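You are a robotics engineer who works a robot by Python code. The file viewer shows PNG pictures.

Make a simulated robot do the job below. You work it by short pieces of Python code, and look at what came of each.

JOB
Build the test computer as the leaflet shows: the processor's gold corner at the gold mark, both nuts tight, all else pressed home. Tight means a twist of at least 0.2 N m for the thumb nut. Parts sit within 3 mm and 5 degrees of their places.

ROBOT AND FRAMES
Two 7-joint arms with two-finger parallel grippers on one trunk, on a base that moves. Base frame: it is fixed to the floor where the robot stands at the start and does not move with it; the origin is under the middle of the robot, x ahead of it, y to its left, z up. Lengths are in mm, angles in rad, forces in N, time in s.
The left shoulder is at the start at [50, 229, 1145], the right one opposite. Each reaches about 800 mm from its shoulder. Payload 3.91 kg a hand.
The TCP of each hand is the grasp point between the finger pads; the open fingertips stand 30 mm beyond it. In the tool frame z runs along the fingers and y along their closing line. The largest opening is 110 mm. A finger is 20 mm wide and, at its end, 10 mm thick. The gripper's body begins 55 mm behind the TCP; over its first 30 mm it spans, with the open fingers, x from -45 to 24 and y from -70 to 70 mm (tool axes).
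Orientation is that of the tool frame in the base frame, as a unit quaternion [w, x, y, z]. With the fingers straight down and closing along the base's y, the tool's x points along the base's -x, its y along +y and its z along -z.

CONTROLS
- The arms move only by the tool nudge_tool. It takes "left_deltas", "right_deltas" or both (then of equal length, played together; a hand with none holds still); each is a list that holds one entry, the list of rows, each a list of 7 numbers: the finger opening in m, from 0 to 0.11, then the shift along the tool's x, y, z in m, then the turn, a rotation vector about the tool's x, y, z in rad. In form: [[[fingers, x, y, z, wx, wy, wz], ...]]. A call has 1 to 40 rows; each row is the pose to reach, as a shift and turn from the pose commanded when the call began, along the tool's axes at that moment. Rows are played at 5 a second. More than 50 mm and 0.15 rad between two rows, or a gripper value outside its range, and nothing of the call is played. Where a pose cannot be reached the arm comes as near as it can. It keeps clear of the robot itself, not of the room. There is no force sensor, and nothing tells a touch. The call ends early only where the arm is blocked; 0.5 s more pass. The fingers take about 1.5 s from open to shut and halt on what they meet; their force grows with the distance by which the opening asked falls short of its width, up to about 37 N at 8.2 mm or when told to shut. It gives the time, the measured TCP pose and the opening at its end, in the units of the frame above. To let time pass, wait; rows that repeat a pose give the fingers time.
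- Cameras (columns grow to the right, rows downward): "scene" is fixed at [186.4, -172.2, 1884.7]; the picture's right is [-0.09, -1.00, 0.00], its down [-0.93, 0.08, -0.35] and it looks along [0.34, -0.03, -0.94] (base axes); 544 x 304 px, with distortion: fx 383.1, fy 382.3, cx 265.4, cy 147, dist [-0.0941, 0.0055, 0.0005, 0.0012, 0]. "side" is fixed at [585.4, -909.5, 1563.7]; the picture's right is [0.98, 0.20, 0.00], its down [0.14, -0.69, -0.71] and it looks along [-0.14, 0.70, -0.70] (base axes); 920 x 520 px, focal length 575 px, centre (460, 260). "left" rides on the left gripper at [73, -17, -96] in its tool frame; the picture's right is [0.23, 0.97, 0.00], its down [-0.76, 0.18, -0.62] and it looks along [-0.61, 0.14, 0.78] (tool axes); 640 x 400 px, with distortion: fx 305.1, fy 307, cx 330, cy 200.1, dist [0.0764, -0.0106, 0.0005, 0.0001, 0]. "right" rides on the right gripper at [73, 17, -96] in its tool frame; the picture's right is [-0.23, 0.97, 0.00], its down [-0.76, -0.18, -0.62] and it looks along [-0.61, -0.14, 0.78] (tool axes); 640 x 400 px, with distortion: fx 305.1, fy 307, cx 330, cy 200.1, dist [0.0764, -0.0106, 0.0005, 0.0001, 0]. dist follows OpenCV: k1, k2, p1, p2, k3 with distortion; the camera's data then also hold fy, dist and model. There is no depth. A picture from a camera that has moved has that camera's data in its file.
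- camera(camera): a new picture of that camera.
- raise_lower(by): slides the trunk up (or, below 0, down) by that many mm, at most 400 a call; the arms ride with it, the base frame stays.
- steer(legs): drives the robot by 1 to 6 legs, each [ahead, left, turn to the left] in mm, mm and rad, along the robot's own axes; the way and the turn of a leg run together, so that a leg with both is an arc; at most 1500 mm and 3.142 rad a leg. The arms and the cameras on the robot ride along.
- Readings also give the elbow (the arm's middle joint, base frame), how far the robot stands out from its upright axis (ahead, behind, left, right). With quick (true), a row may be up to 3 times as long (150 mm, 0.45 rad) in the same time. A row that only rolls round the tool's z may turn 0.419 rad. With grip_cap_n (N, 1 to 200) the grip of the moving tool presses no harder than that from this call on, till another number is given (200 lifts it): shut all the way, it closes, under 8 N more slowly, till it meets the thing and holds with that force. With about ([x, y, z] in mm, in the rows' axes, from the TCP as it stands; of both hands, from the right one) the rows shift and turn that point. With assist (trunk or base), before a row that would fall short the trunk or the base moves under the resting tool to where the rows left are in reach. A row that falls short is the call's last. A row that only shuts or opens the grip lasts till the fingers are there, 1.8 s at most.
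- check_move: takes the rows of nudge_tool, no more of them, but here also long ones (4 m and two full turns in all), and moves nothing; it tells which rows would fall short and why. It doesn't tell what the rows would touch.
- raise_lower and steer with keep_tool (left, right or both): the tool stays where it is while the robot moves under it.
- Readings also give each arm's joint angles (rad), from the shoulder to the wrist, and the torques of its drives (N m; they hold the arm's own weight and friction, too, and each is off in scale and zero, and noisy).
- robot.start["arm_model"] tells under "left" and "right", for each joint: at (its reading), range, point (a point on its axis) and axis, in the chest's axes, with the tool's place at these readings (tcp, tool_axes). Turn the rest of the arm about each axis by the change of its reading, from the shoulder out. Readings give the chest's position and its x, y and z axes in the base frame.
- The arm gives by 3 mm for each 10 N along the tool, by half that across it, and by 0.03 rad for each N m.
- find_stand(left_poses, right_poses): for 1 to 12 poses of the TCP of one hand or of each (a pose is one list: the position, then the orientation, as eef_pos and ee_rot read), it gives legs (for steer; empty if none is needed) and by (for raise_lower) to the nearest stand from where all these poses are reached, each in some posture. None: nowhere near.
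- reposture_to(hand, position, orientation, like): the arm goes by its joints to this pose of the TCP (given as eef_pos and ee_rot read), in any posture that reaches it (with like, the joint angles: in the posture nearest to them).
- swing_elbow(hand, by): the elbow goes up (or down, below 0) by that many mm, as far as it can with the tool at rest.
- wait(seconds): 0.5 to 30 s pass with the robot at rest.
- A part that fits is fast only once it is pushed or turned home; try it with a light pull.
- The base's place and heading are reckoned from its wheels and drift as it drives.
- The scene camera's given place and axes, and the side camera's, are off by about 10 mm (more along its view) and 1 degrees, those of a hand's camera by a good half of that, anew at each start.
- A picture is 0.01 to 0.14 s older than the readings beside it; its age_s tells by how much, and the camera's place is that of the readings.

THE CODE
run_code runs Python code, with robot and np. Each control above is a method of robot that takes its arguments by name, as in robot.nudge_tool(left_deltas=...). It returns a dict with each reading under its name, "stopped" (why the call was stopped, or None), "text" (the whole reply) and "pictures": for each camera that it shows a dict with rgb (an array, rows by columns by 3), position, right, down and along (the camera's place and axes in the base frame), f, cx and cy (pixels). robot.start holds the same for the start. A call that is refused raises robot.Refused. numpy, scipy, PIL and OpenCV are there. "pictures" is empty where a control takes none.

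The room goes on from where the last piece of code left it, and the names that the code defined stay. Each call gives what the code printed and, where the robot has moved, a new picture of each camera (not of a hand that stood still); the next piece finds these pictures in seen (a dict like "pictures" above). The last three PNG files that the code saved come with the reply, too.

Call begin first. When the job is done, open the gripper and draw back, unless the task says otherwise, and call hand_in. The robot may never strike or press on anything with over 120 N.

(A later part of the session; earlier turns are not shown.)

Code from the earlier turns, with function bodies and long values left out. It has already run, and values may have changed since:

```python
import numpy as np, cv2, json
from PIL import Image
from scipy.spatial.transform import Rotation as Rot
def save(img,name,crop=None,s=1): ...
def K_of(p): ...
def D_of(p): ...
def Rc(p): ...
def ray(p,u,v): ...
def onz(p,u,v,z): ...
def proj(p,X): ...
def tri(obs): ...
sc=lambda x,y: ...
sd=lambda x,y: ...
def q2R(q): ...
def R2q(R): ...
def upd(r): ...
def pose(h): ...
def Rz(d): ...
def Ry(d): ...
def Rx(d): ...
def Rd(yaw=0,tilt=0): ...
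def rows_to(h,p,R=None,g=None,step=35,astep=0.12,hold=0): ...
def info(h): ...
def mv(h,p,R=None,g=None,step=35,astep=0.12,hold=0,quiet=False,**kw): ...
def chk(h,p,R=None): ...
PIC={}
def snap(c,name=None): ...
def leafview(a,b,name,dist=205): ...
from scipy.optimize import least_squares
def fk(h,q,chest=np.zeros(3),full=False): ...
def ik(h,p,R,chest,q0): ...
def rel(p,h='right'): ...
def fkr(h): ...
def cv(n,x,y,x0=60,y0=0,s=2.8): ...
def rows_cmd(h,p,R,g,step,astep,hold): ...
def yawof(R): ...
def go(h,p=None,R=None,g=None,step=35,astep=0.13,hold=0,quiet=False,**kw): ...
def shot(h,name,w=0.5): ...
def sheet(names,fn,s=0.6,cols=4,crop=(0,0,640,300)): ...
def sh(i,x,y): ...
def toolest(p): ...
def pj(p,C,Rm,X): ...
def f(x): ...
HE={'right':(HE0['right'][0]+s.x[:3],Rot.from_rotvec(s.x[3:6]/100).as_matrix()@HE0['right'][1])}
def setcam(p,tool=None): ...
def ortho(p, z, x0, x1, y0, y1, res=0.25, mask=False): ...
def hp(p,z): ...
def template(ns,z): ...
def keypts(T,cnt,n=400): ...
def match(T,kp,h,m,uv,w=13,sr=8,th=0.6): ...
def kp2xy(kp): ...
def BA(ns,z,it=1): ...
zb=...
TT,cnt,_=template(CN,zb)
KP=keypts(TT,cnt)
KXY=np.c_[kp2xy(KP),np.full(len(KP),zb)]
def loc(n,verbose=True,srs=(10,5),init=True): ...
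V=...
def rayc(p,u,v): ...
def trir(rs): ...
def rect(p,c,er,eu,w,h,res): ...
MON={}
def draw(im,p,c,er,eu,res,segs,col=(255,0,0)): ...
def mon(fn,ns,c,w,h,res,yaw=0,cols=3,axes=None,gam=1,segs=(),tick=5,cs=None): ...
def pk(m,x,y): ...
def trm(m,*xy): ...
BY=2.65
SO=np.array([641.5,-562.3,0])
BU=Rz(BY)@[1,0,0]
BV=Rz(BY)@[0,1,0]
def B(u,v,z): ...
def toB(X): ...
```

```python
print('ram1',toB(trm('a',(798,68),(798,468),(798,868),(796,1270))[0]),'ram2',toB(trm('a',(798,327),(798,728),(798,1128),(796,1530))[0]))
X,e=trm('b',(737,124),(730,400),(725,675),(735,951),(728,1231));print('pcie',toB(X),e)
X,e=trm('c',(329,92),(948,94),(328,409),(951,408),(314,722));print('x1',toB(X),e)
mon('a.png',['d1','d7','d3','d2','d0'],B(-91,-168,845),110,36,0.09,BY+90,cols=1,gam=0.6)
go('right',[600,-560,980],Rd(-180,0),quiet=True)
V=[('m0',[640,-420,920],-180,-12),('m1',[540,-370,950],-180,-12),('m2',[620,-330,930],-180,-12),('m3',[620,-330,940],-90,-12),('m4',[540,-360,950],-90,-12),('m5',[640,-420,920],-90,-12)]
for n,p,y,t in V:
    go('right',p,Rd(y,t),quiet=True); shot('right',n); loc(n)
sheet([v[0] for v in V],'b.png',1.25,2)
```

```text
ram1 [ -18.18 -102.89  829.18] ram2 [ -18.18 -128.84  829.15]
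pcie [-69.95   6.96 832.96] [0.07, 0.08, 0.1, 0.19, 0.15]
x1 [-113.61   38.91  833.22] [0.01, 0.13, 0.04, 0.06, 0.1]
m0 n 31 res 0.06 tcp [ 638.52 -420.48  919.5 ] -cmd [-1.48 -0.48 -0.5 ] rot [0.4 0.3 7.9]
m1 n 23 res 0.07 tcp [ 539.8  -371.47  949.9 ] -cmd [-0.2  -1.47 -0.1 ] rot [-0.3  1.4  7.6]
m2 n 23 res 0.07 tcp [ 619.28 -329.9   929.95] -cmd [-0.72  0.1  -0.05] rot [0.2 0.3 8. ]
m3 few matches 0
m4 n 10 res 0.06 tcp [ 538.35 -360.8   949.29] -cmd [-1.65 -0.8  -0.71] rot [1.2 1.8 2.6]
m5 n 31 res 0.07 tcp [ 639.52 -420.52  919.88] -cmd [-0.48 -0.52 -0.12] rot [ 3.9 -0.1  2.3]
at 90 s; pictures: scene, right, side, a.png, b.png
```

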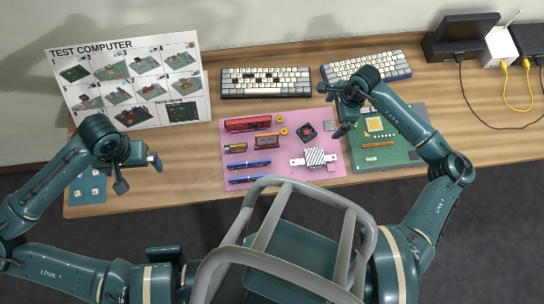

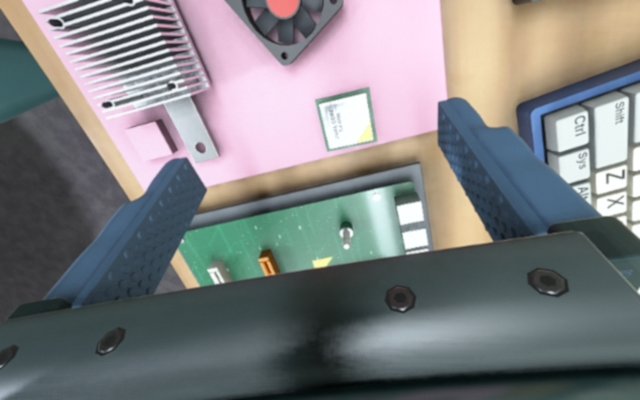

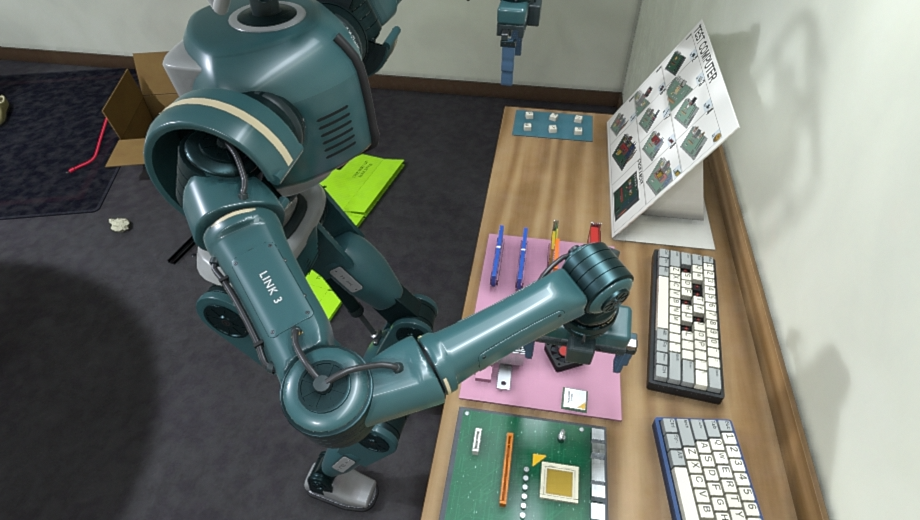

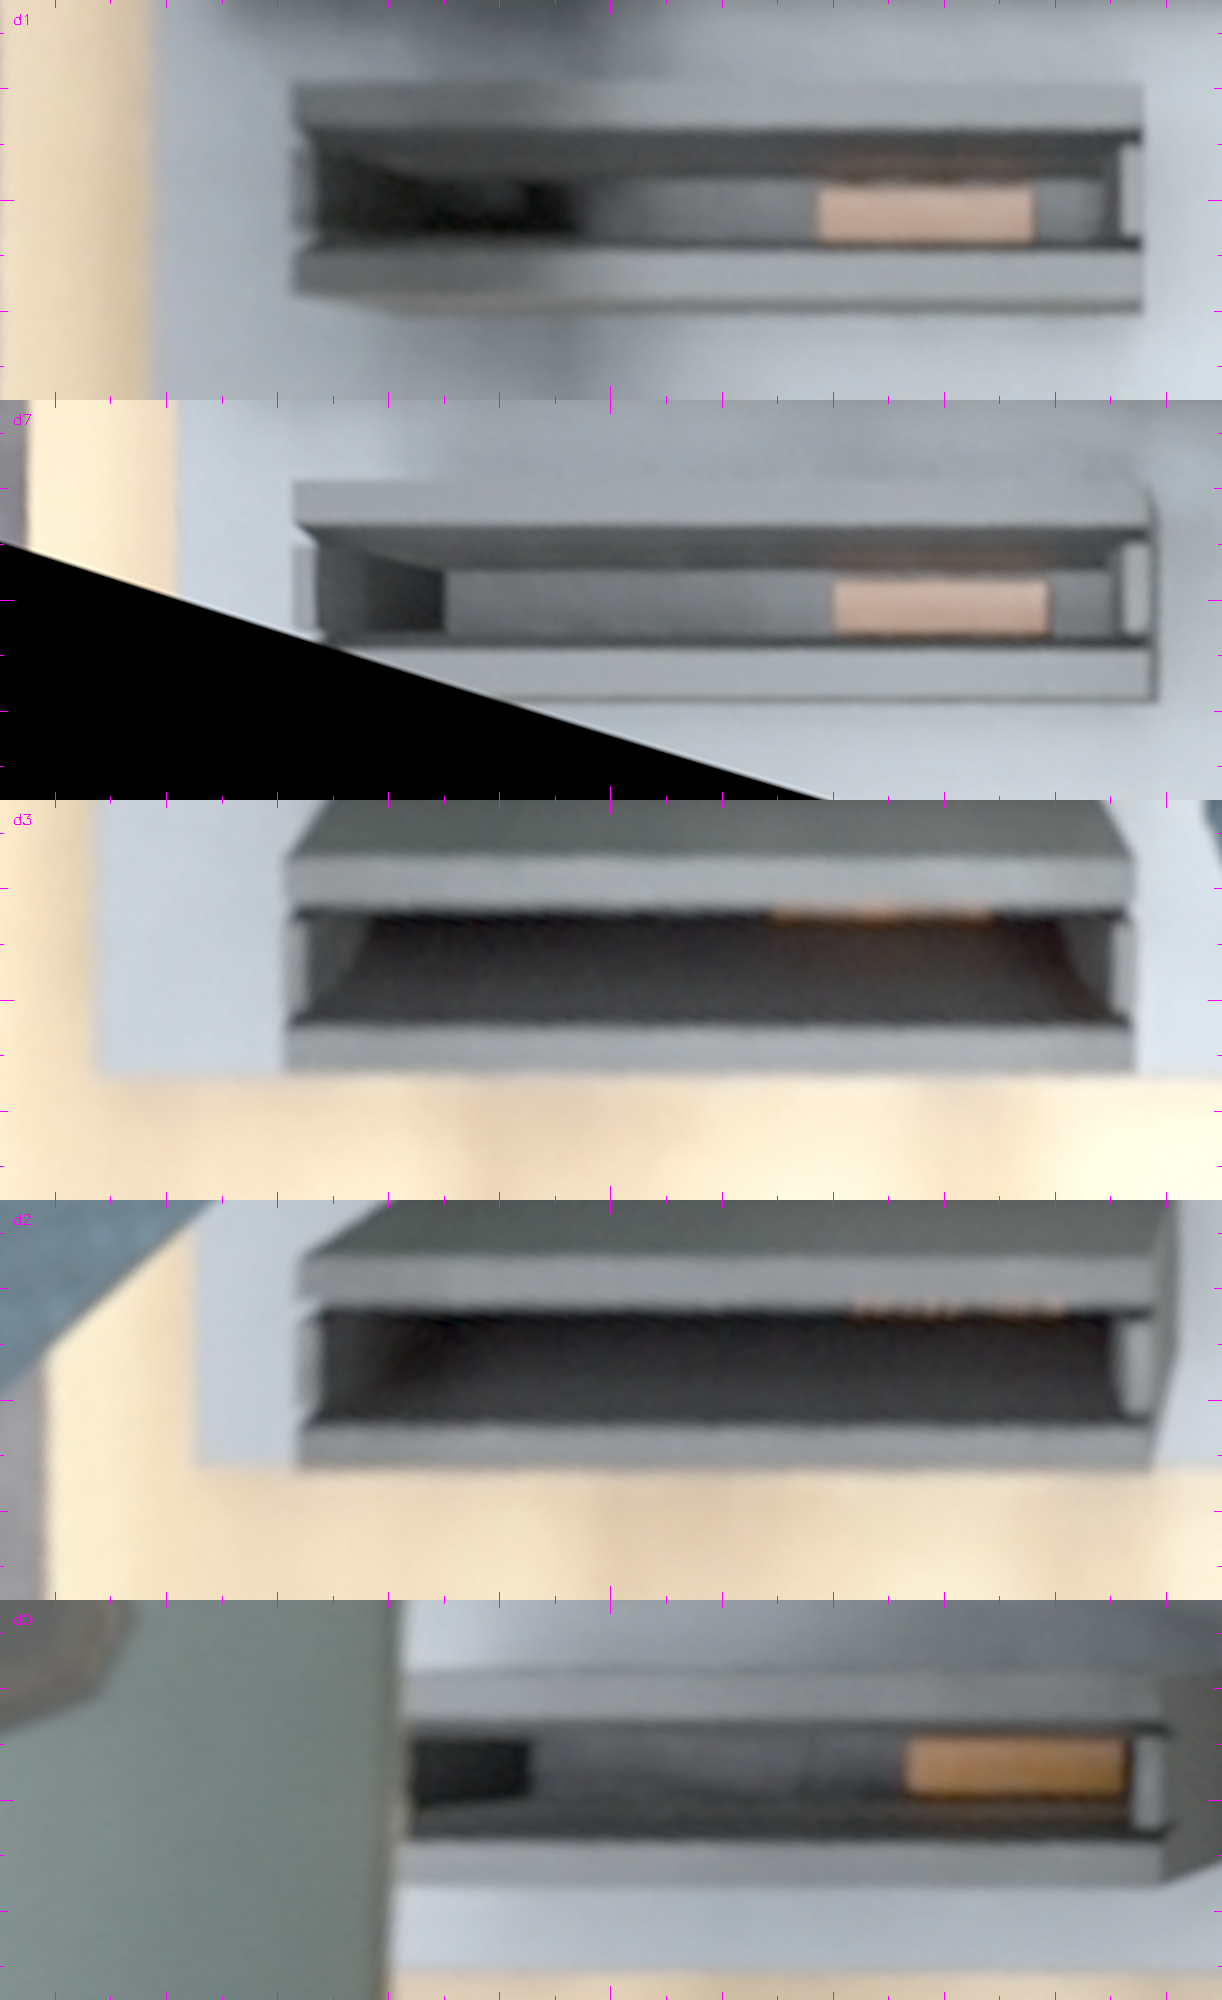

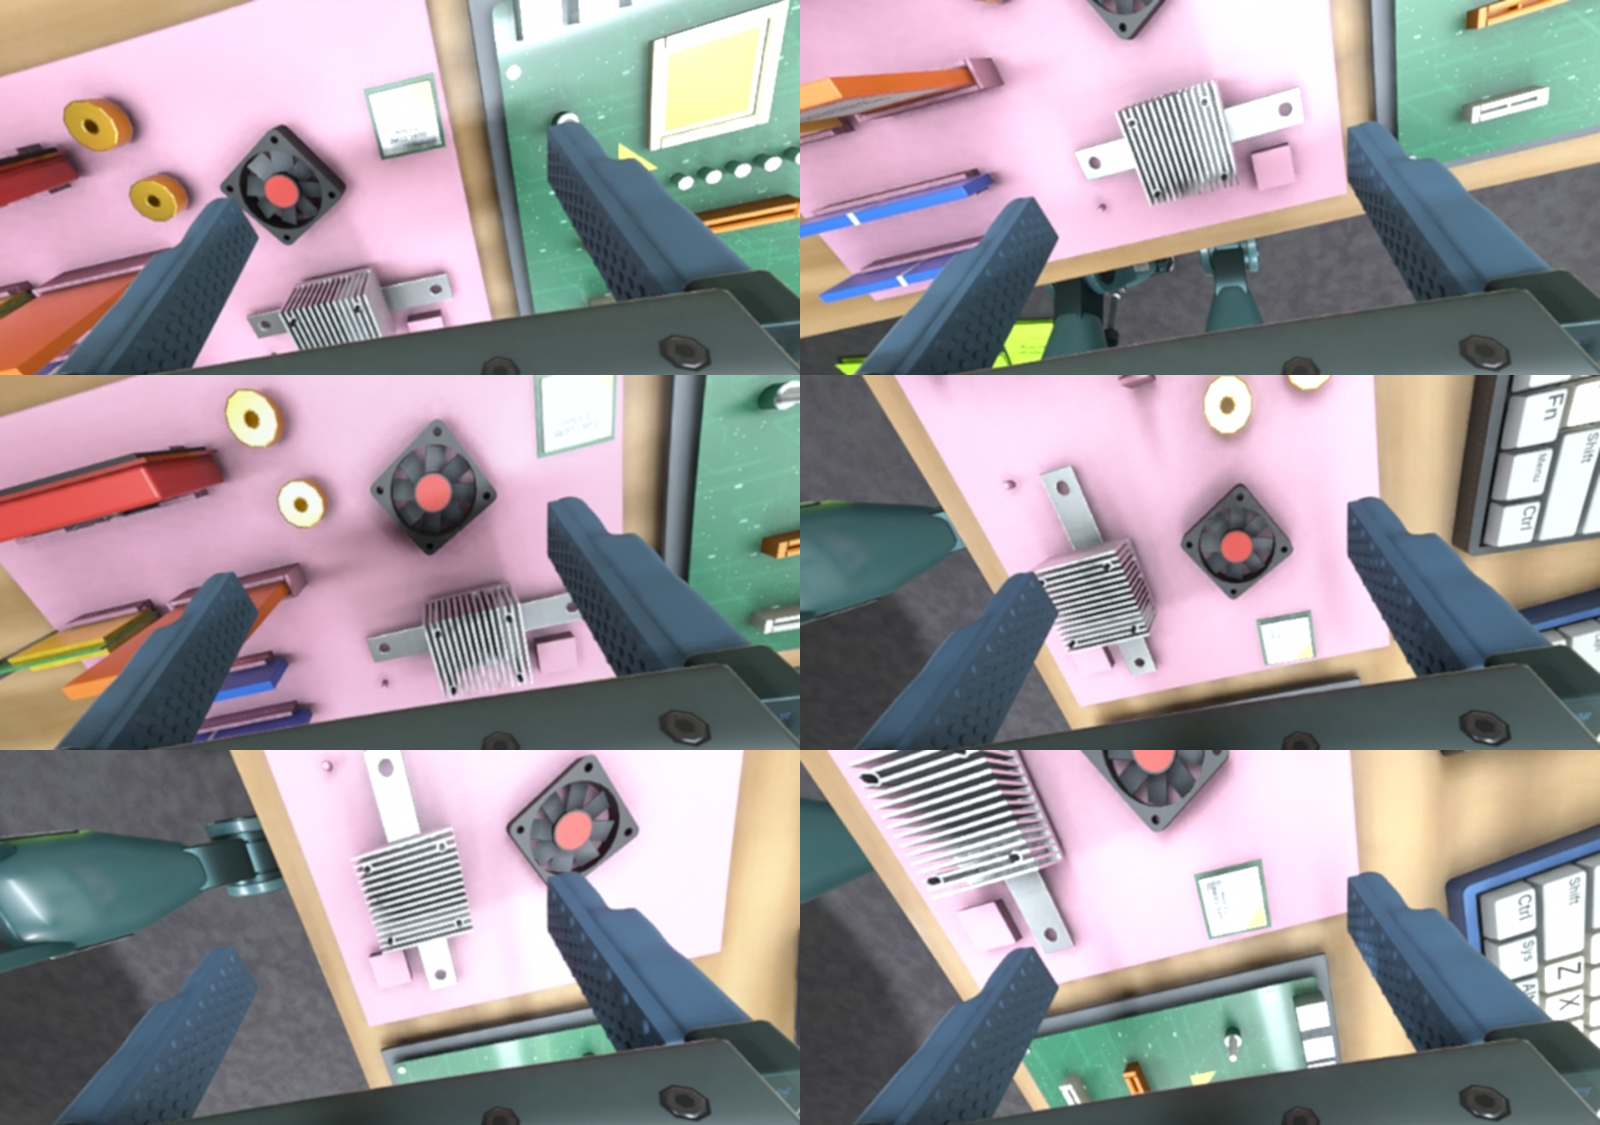

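```python
X,e=trm('a',(293,84),(294,481),(286,859),(299,1258));print('dock c1',toB(X),e)
X,e=trm('a',(1143,299),(1149,697),(1136,1073),(1152,1469),(1163,1885));print('dock c2',toB(X),e)
X,e=trm('a',(1143,87),(1149,484),(1134,857),(1150,1256));print('dock c3',toB(X),e)
X,e=trm('a',(926,214),(942,607),(1015,1767));print('dock pad',toB(X),e)
mon('a.png',['m0','m2','m3','m5','c0','d6'],[655,-432,816],60,60,0.12,BY,gam=2)
mon('b.png',['m0','m1','m3','m4','m5','d5'],[500,-450,812],60,60,0.12,BY,gam=2)
p=PIC['m5']; a,b=p['T']; im=cv2.resize(p['rgb'],None,fx=2.4,fy=2.4,interpolation=cv2.INTER_CUBIC)
for sgn in (1,-1):
    pts=np.array([[10,55*sgn,0],[10,55*sgn,30],[-10,55*sgn,30],[-10,55*sgn,0],[10,55*sgn,0],[10,55*sgn,30],[10,65*sgn,30]])
    uv=pj(p,p['C'],p['Rm'],a+pts@b.T); cv2.polylines(im,[np.round(((uv+.5)*2.4-.5)*16).astype(np.int32)],False,(255,0,0),1,cv2.LINE_AA,4)
save(im,'c.png',(200,150,1400,700))
```

```text
dock c1 [-121.31 -156.78  841.05] [0.1, 0.19, 0.14, 0.03]
dock c2 [ -42.89 -176.55  840.44] [0.18, 0.15, 0.12, 0.09, 0.22]
dock c3 [ -42.96 -156.92  840.03] [0.11, 0.19, 0.03, 0.09]
dock pad [ -64.96 -166.74  822.01] [0.14, 0.09, 0.07]
at 90 s; pictures: a.png, b.png, c.png
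```

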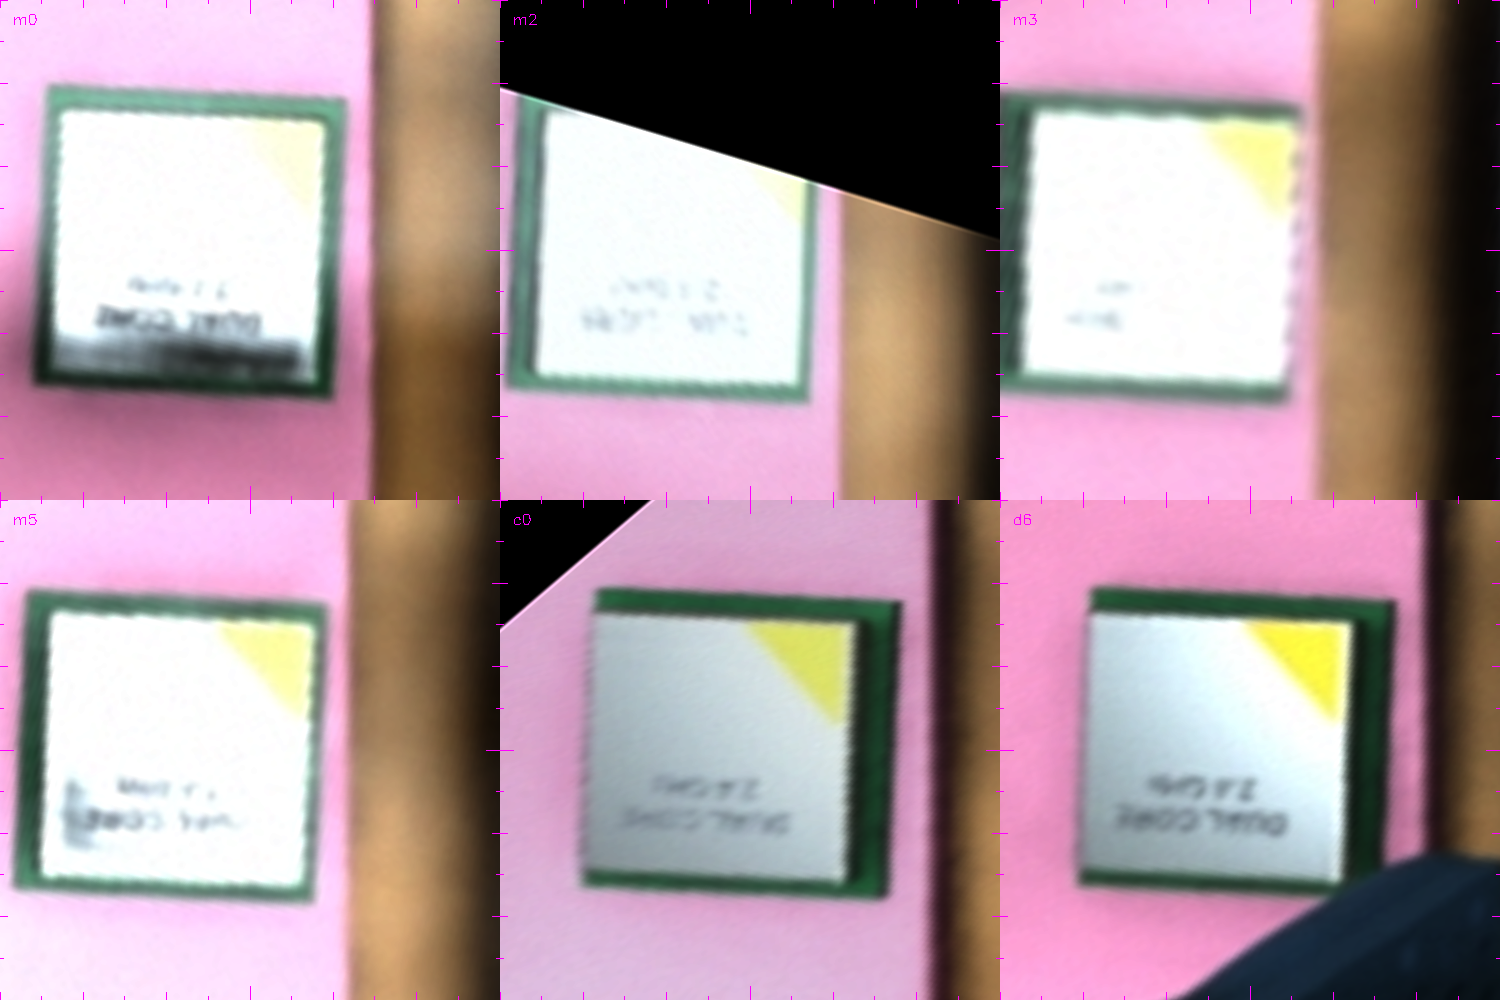

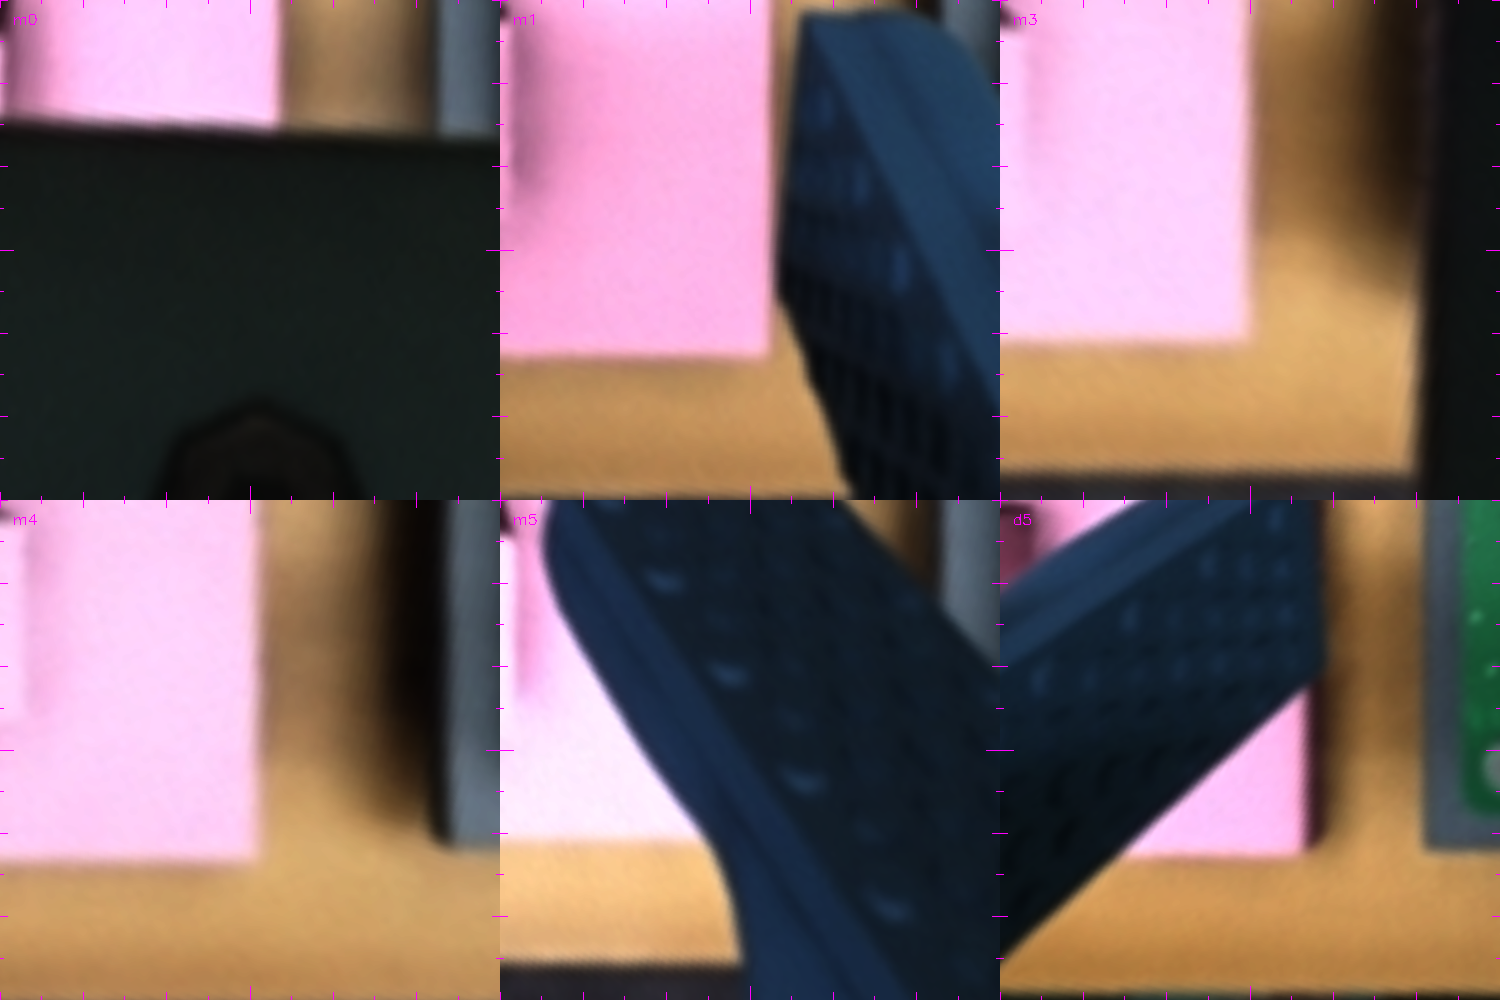

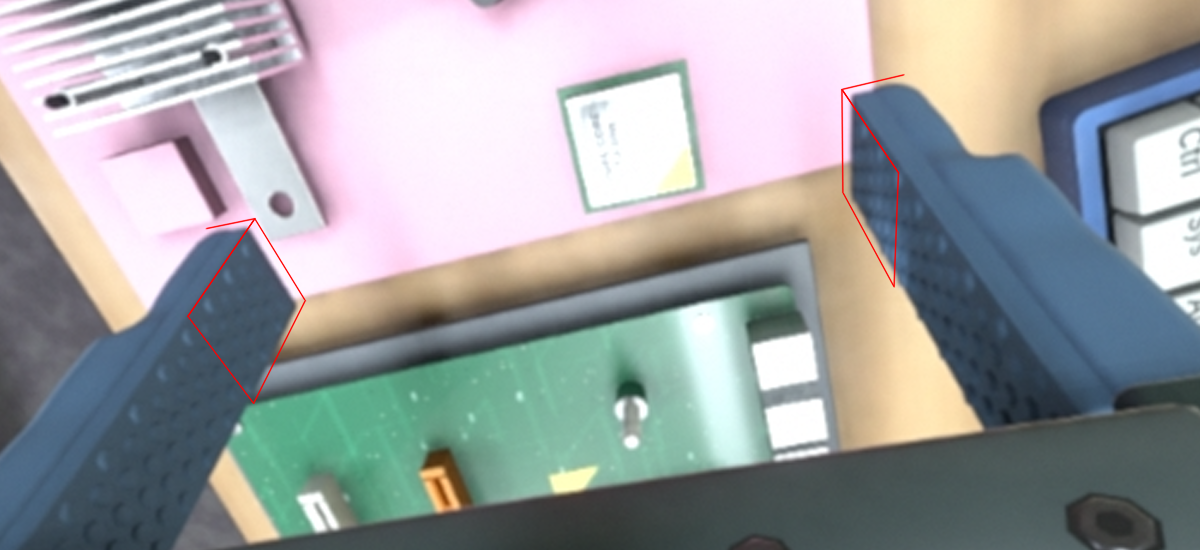

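```python
for nm,pts in [('cpu nr',[(333,399),(809,403),(1290,405),(314,903),(884,897)]),('cpu nl',[(33,385),(507,388),(13,888),(582,884),(1079,884)]),('cpu fl',[(48,85),(28,589),(596,590),(1093,588)]),('cpu fr',[(347,99),(1303,105),(328,603),(897,601),(1392,601)]),
 ('lid fr',[(327,122),(1297,122),(316,622),(857,622),(1355,621)]),('lid nl',[(50,371),(537,373),(1023,368),(39,876)])]:
    print(nm,trm('a',*pts))
print('mat',trm('b',(771,357),(1249,343),(259,861),(1307,856)))
for w in (0.06,0.02,0.0):
    go('right',g=w,quiet=True); p=shot('right','f%d'%(w*1000)); print(p['w'])
def tooloverlay(n,segs,s=3,crop=(150,60,520,260),fn=None):
    p=PIC[n]; t,R=HE[p['hand']]; x0,y0,x1,y1=crop
    im=cv2.resize(p['rgb'][y0:y1,x0:x1],None,fx=s,fy=s,interpolation=cv2.INTER_CUBIC)
    for sg in segs:
        uv=pj(p,t,R,np.array(sg,float))-[x0,y0]; cv2.polylines(im,[np.round(((uv+.5)*s-.5)*16).astype(np.int32)],False,(255,0,0),1,cv2.LINE_AA,4)
    if fn: save(im,fn)
    return im
fs=lambda w:[[[10,w/2*g,0],[10,w/2*g,30],[-10,w/2*g,30],[-10,w/2*g,0]] for g in (1,-1)]
save(np.vstack([tooloverlay(n,fs(PIC[n]['w']),5,(200,95,470,205)) for n in ('f60','f20','f0')]),'a.png')
```

```text
cpu nr (array([ 636.03, -442.92,  808.32]), [0.26, 0.12, 0.32, 0.08, 0.11])
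cpu nl (array([ 635.99, -405.46,  808.45]), [0.14, 0.08, 0.14, 0.04, 0.1])
cpu fl (array([ 673.07, -405.63,  808.6 ]), [0.13, 0.27, 0.31, 0.1])
cpu fr (array([ 673.25, -442.87,  808.3 ]), [0.12, 0.36, 0.16, 0.16, 0.19])
lid fr (array([ 670.68, -440.47,  811.26]), [0.29, 0.52, 0.27, 0.19, 0.09])
lid nl (array([ 638.65, -408.03,  811.91]), [0.22, 0.22, 0.87, 0.48])
mat (array([ 485.11, -454.43,  806.8 ]), [0.02, 0.26, 0.23, 0.12])
59.5
20.5
0.0
at 95 s; pictures: scene, right, side, a.png
```

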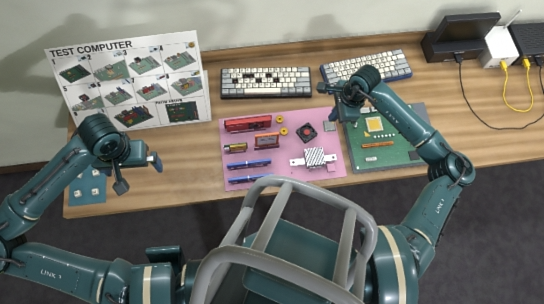

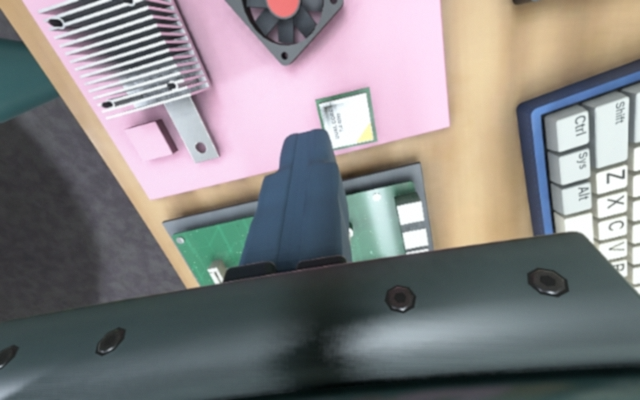

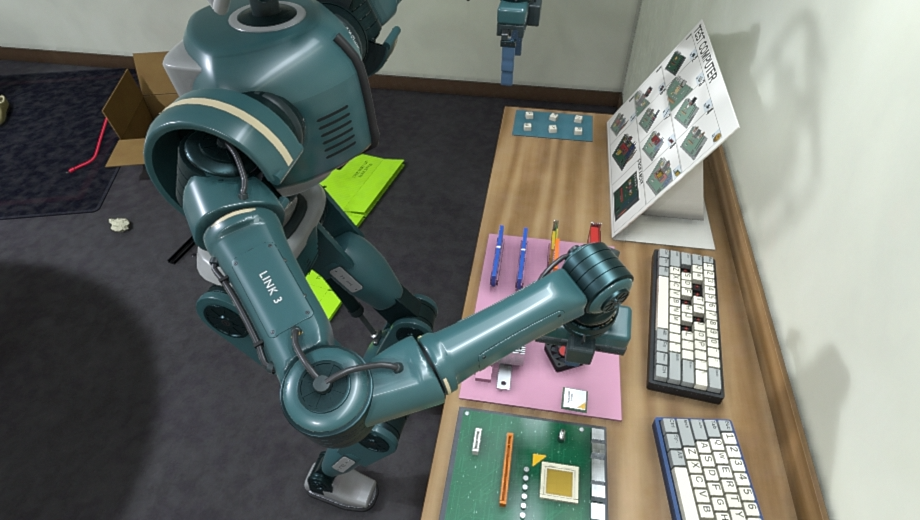

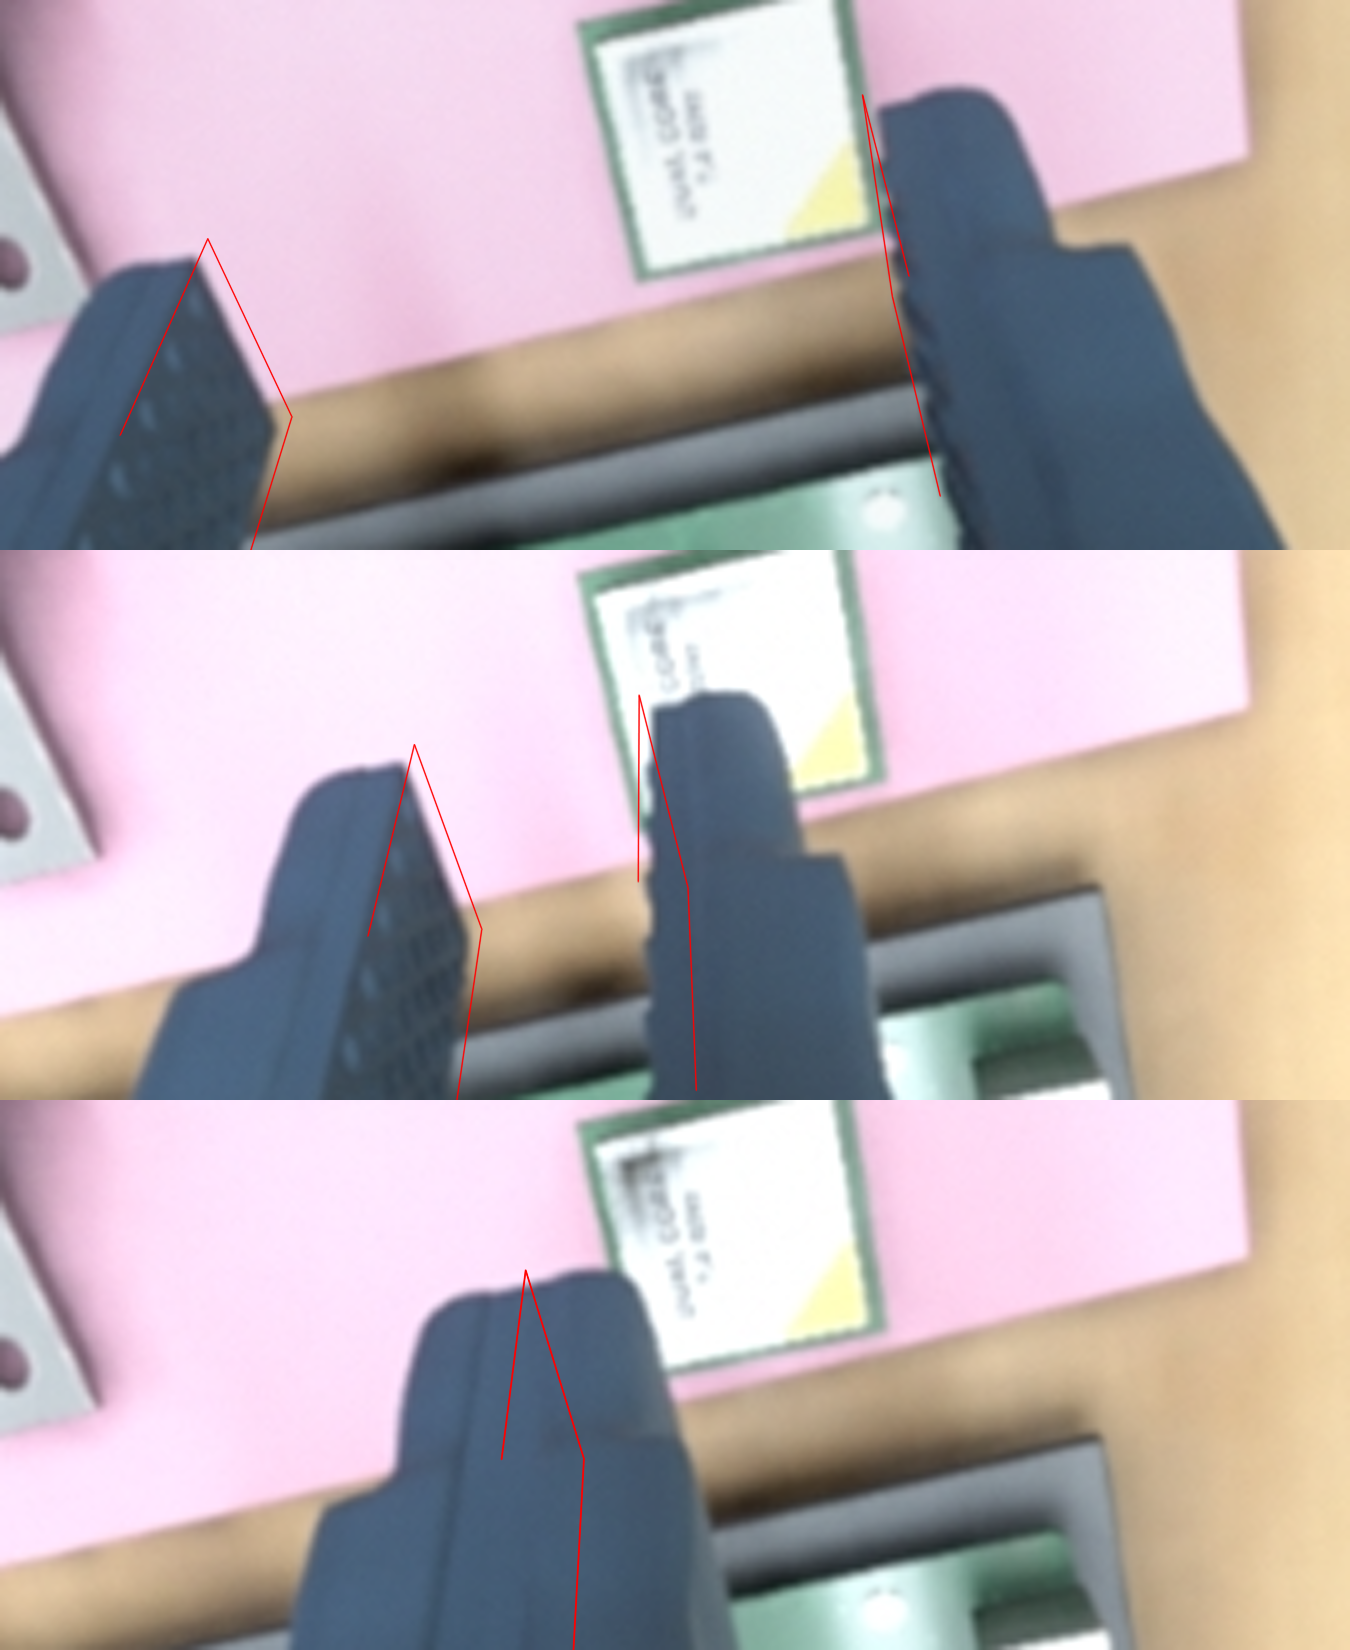

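```python
CPU=np.array([654.6,-424.2,0])
go('right',CPU+[0,0,880],Rd(-90.2),g=0.048); shot('right','p0'); loc('p0')
go('right',CPU+[0,0,845],step=15); shot('right','p1'); loc('p1')
def sq(c,w,z,yaw=0,h=None):
    h=w if h is None else h
    return [np.array([c[0],c[1],z])+Rz(yaw)@[a*w/2,b*h/2,0] for a,b in [(1,1),(1,-1),(-1,-1),(-1,1),(1,1)]]
mon('a.png',['p0','p1'],CPU+[0,0,808.4],70,70,0.1,0,cols=2,gam=2,segs=[sq(CPU,37.4,808.4),sq(CPU,32,811.5)])
```

```text
r t95 cmd [ 654.6 -424.2  880. ] yaw -90.2 err [ 0.2 -0.1 -0.6] fk [ 0.2  0.6 -0.1] rot(mrad) [0. 3. 6.] w 47.5 stop None
p0 n 15 res 0.06 tcp [ 653.96 -425.06  880.03] -cmd [-0.64 -0.86  0.03] rot [-0.  -0.6  5.9]
r t97 cmd [ 654.6 -424.2  845. ] yaw -90.2 err [-1.3  0.6 -1. ] fk [-0.6  1.6 -0.1] rot(mrad) [1. 4. 6.] w 47.6 stop None
p1 few matches 1
at 97 s; pictures: scene, right, side, a.png
```

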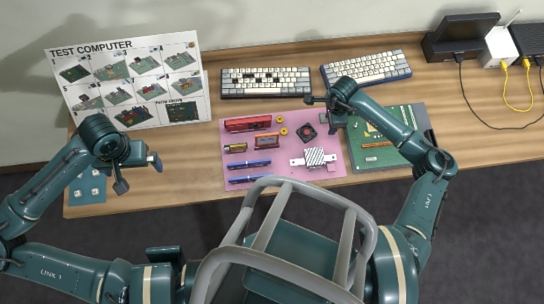

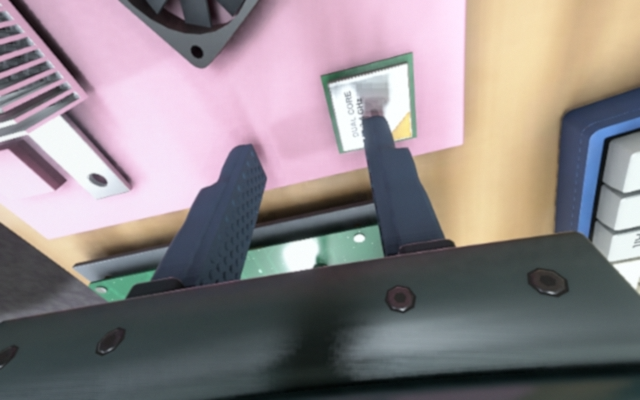

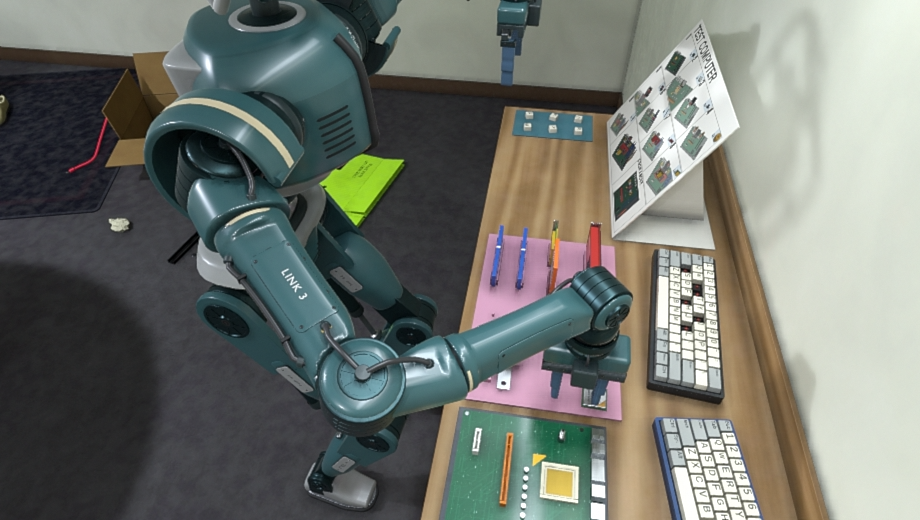

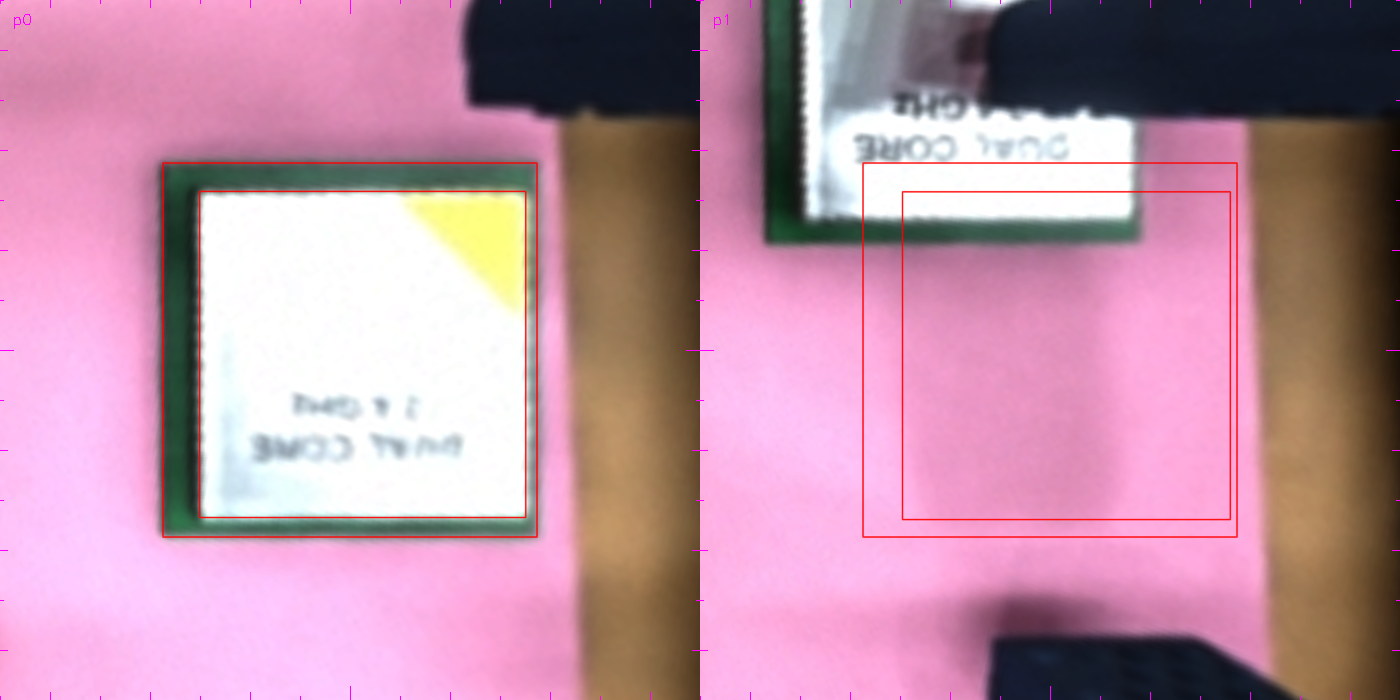

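```python
go('right',CPU+[0,0,885],step=15); shot('right','p2'); loc('p2')
go('right',[680,-420,900],Rd(-90.2,-10)); shot('right','p3'); loc('p3')
go('right',[660,-440,900],Rd(-170,-10)); shot('right','p4'); loc('p4')
C2=np.array([684.2,-414.4,0])
mon('a.png',['p1','p2','p3','p4'],C2+[0,0,808.4],70,70,0.1,0,cols=2,gam=2,segs=[sq(C2,37.4,808.4),sq(C2,32,811.5)])
```

```text
r t98 cmd [ 654.6 -424.2  885. ] yaw -90.2 err [-0.7  2.1  0.2] fk [-0.9  0.8 -0.5] rot(mrad) [0. 0. 6.] w 47.6 stop None
p2 n 16 res 0.07 tcp [ 653.16 -425.6   884.24] -cmd [-1.44 -1.4  -0.76] rot [0.5 1.5 5.1]
r t100 cmd [ 680. -420.  900.] yaw -90.2 err [-0.9  2.5 -1.4] fk [-0.7  2.  -0.4] rot(mrad) [ 4. -0.  6.] w 47.6 stop None
p3 n 13 res 0.06 tcp [ 679.08 -420.42  899.56] -cmd [-0.92 -0.42 -0.44] rot [ 2.2 -0.5  4. ]
r t103 cmd [ 660. -440.  900.] yaw -170.0 err [0.6 0.5 0.1] fk [-0.7  0.  -0.8] rot(mrad) [ 1. -2.  4.] w 47.6 stop None
p4 n 32 res 0.08 tcp [ 659.13 -440.74  899.85] -cmd [-0.87 -0.74 -0.15] rot [ 1.6 -1.5  4.4]
at 103 s; pictures: scene, right, side, a.png
```

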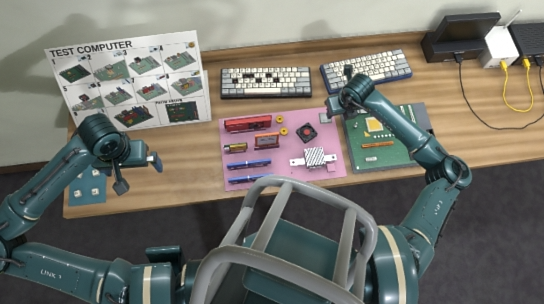

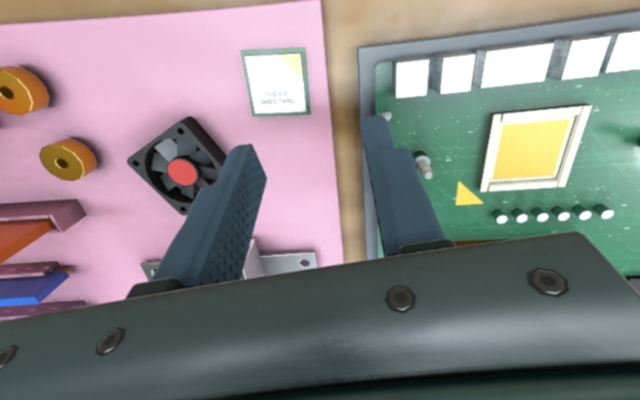

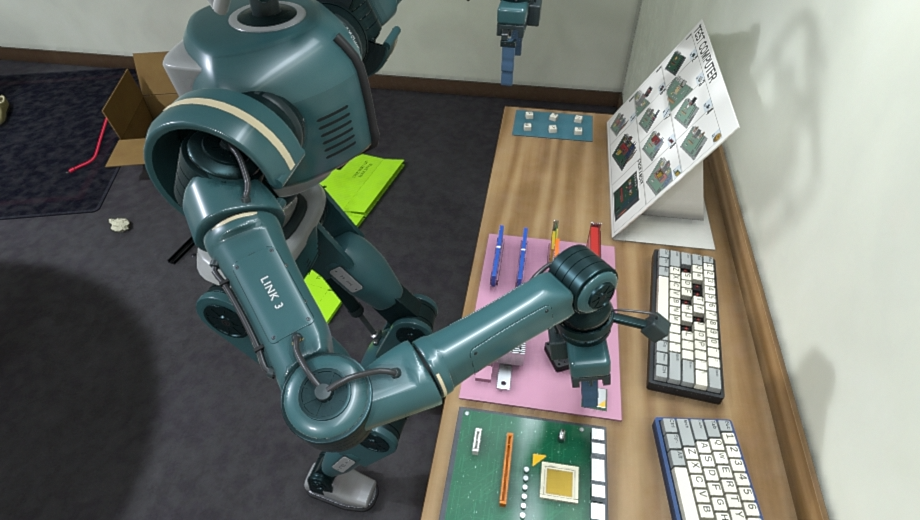

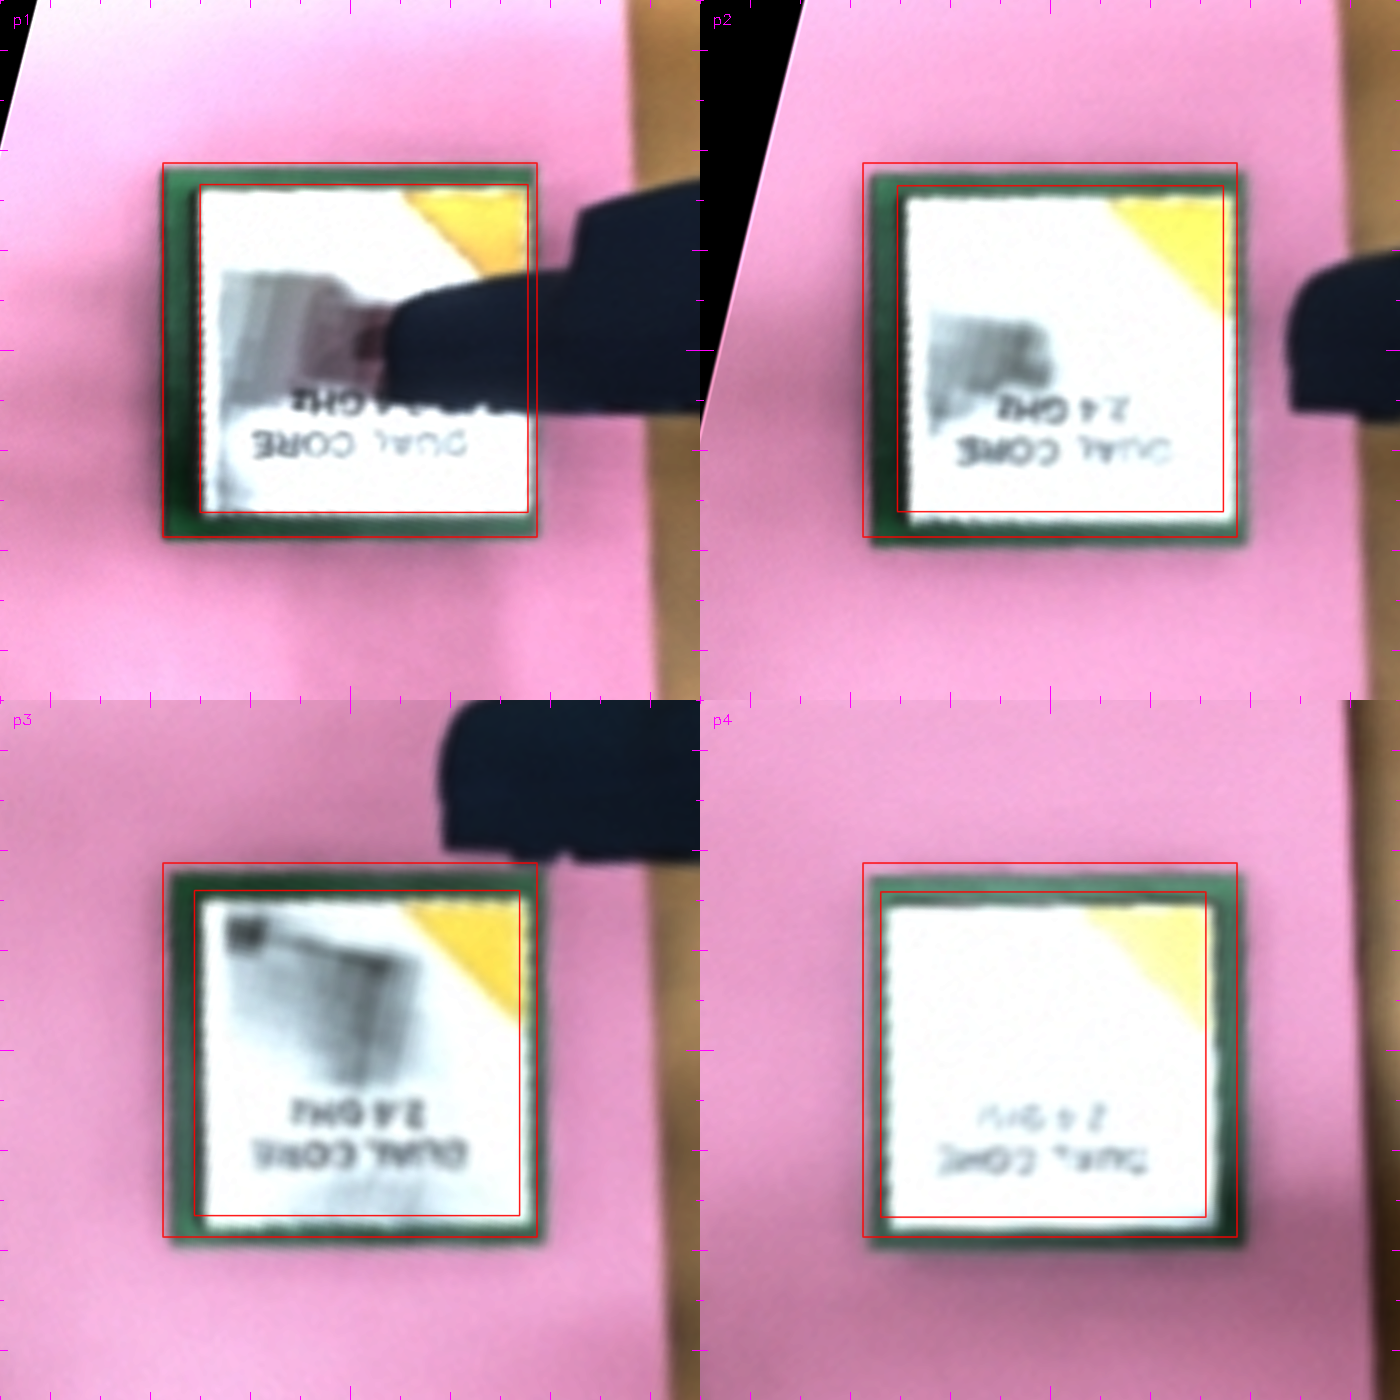

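```python
CPU=np.array([683.2,-415.2,0]); off=np.array([1.0,0.9,0])
go('right',CPU+off+[0,0,885],Rd(-90.3)); shot('right','p0'); loc('p0')
go('right',CPU+off+[0,0,846],step=15); shot('right','p1'); loc('p1')
mon('a.png',['p0','p1'],CPU+[0,0,808.4],70,70,0.1,0,cols=2,gam=2,segs=[sq(CPU,37.4,808.4),sq(CPU,32,811.5)]); print(PIC['p1']['T'][0])
```

```text
r t106 cmd [ 684.2 -414.3  885. ] yaw -90.3 err [-0.8  0.7 -1.1] fk [-1.   1.5 -1.1] rot(mrad) [0. 3. 2.] w 47.6 stop None
p0 n 8 res 0.08 tcp [ 683.44 -414.64  884.4 ] -cmd [-0.76 -0.34 -0.6 ] rot [-0.6  3.1  2.3]
r t107 cmd [ 684.2 -414.3  846. ] yaw -90.3 err [-1.3 -0.2 -0.2] fk [-0.9  1.5 -1.2] rot(mrad) [-3.  3.  2.] w 47.6 stop None
p1 few matches 1
[ 683.17 -414.61  845.72]
at 108 s; pictures: scene, right, side, a.png
```

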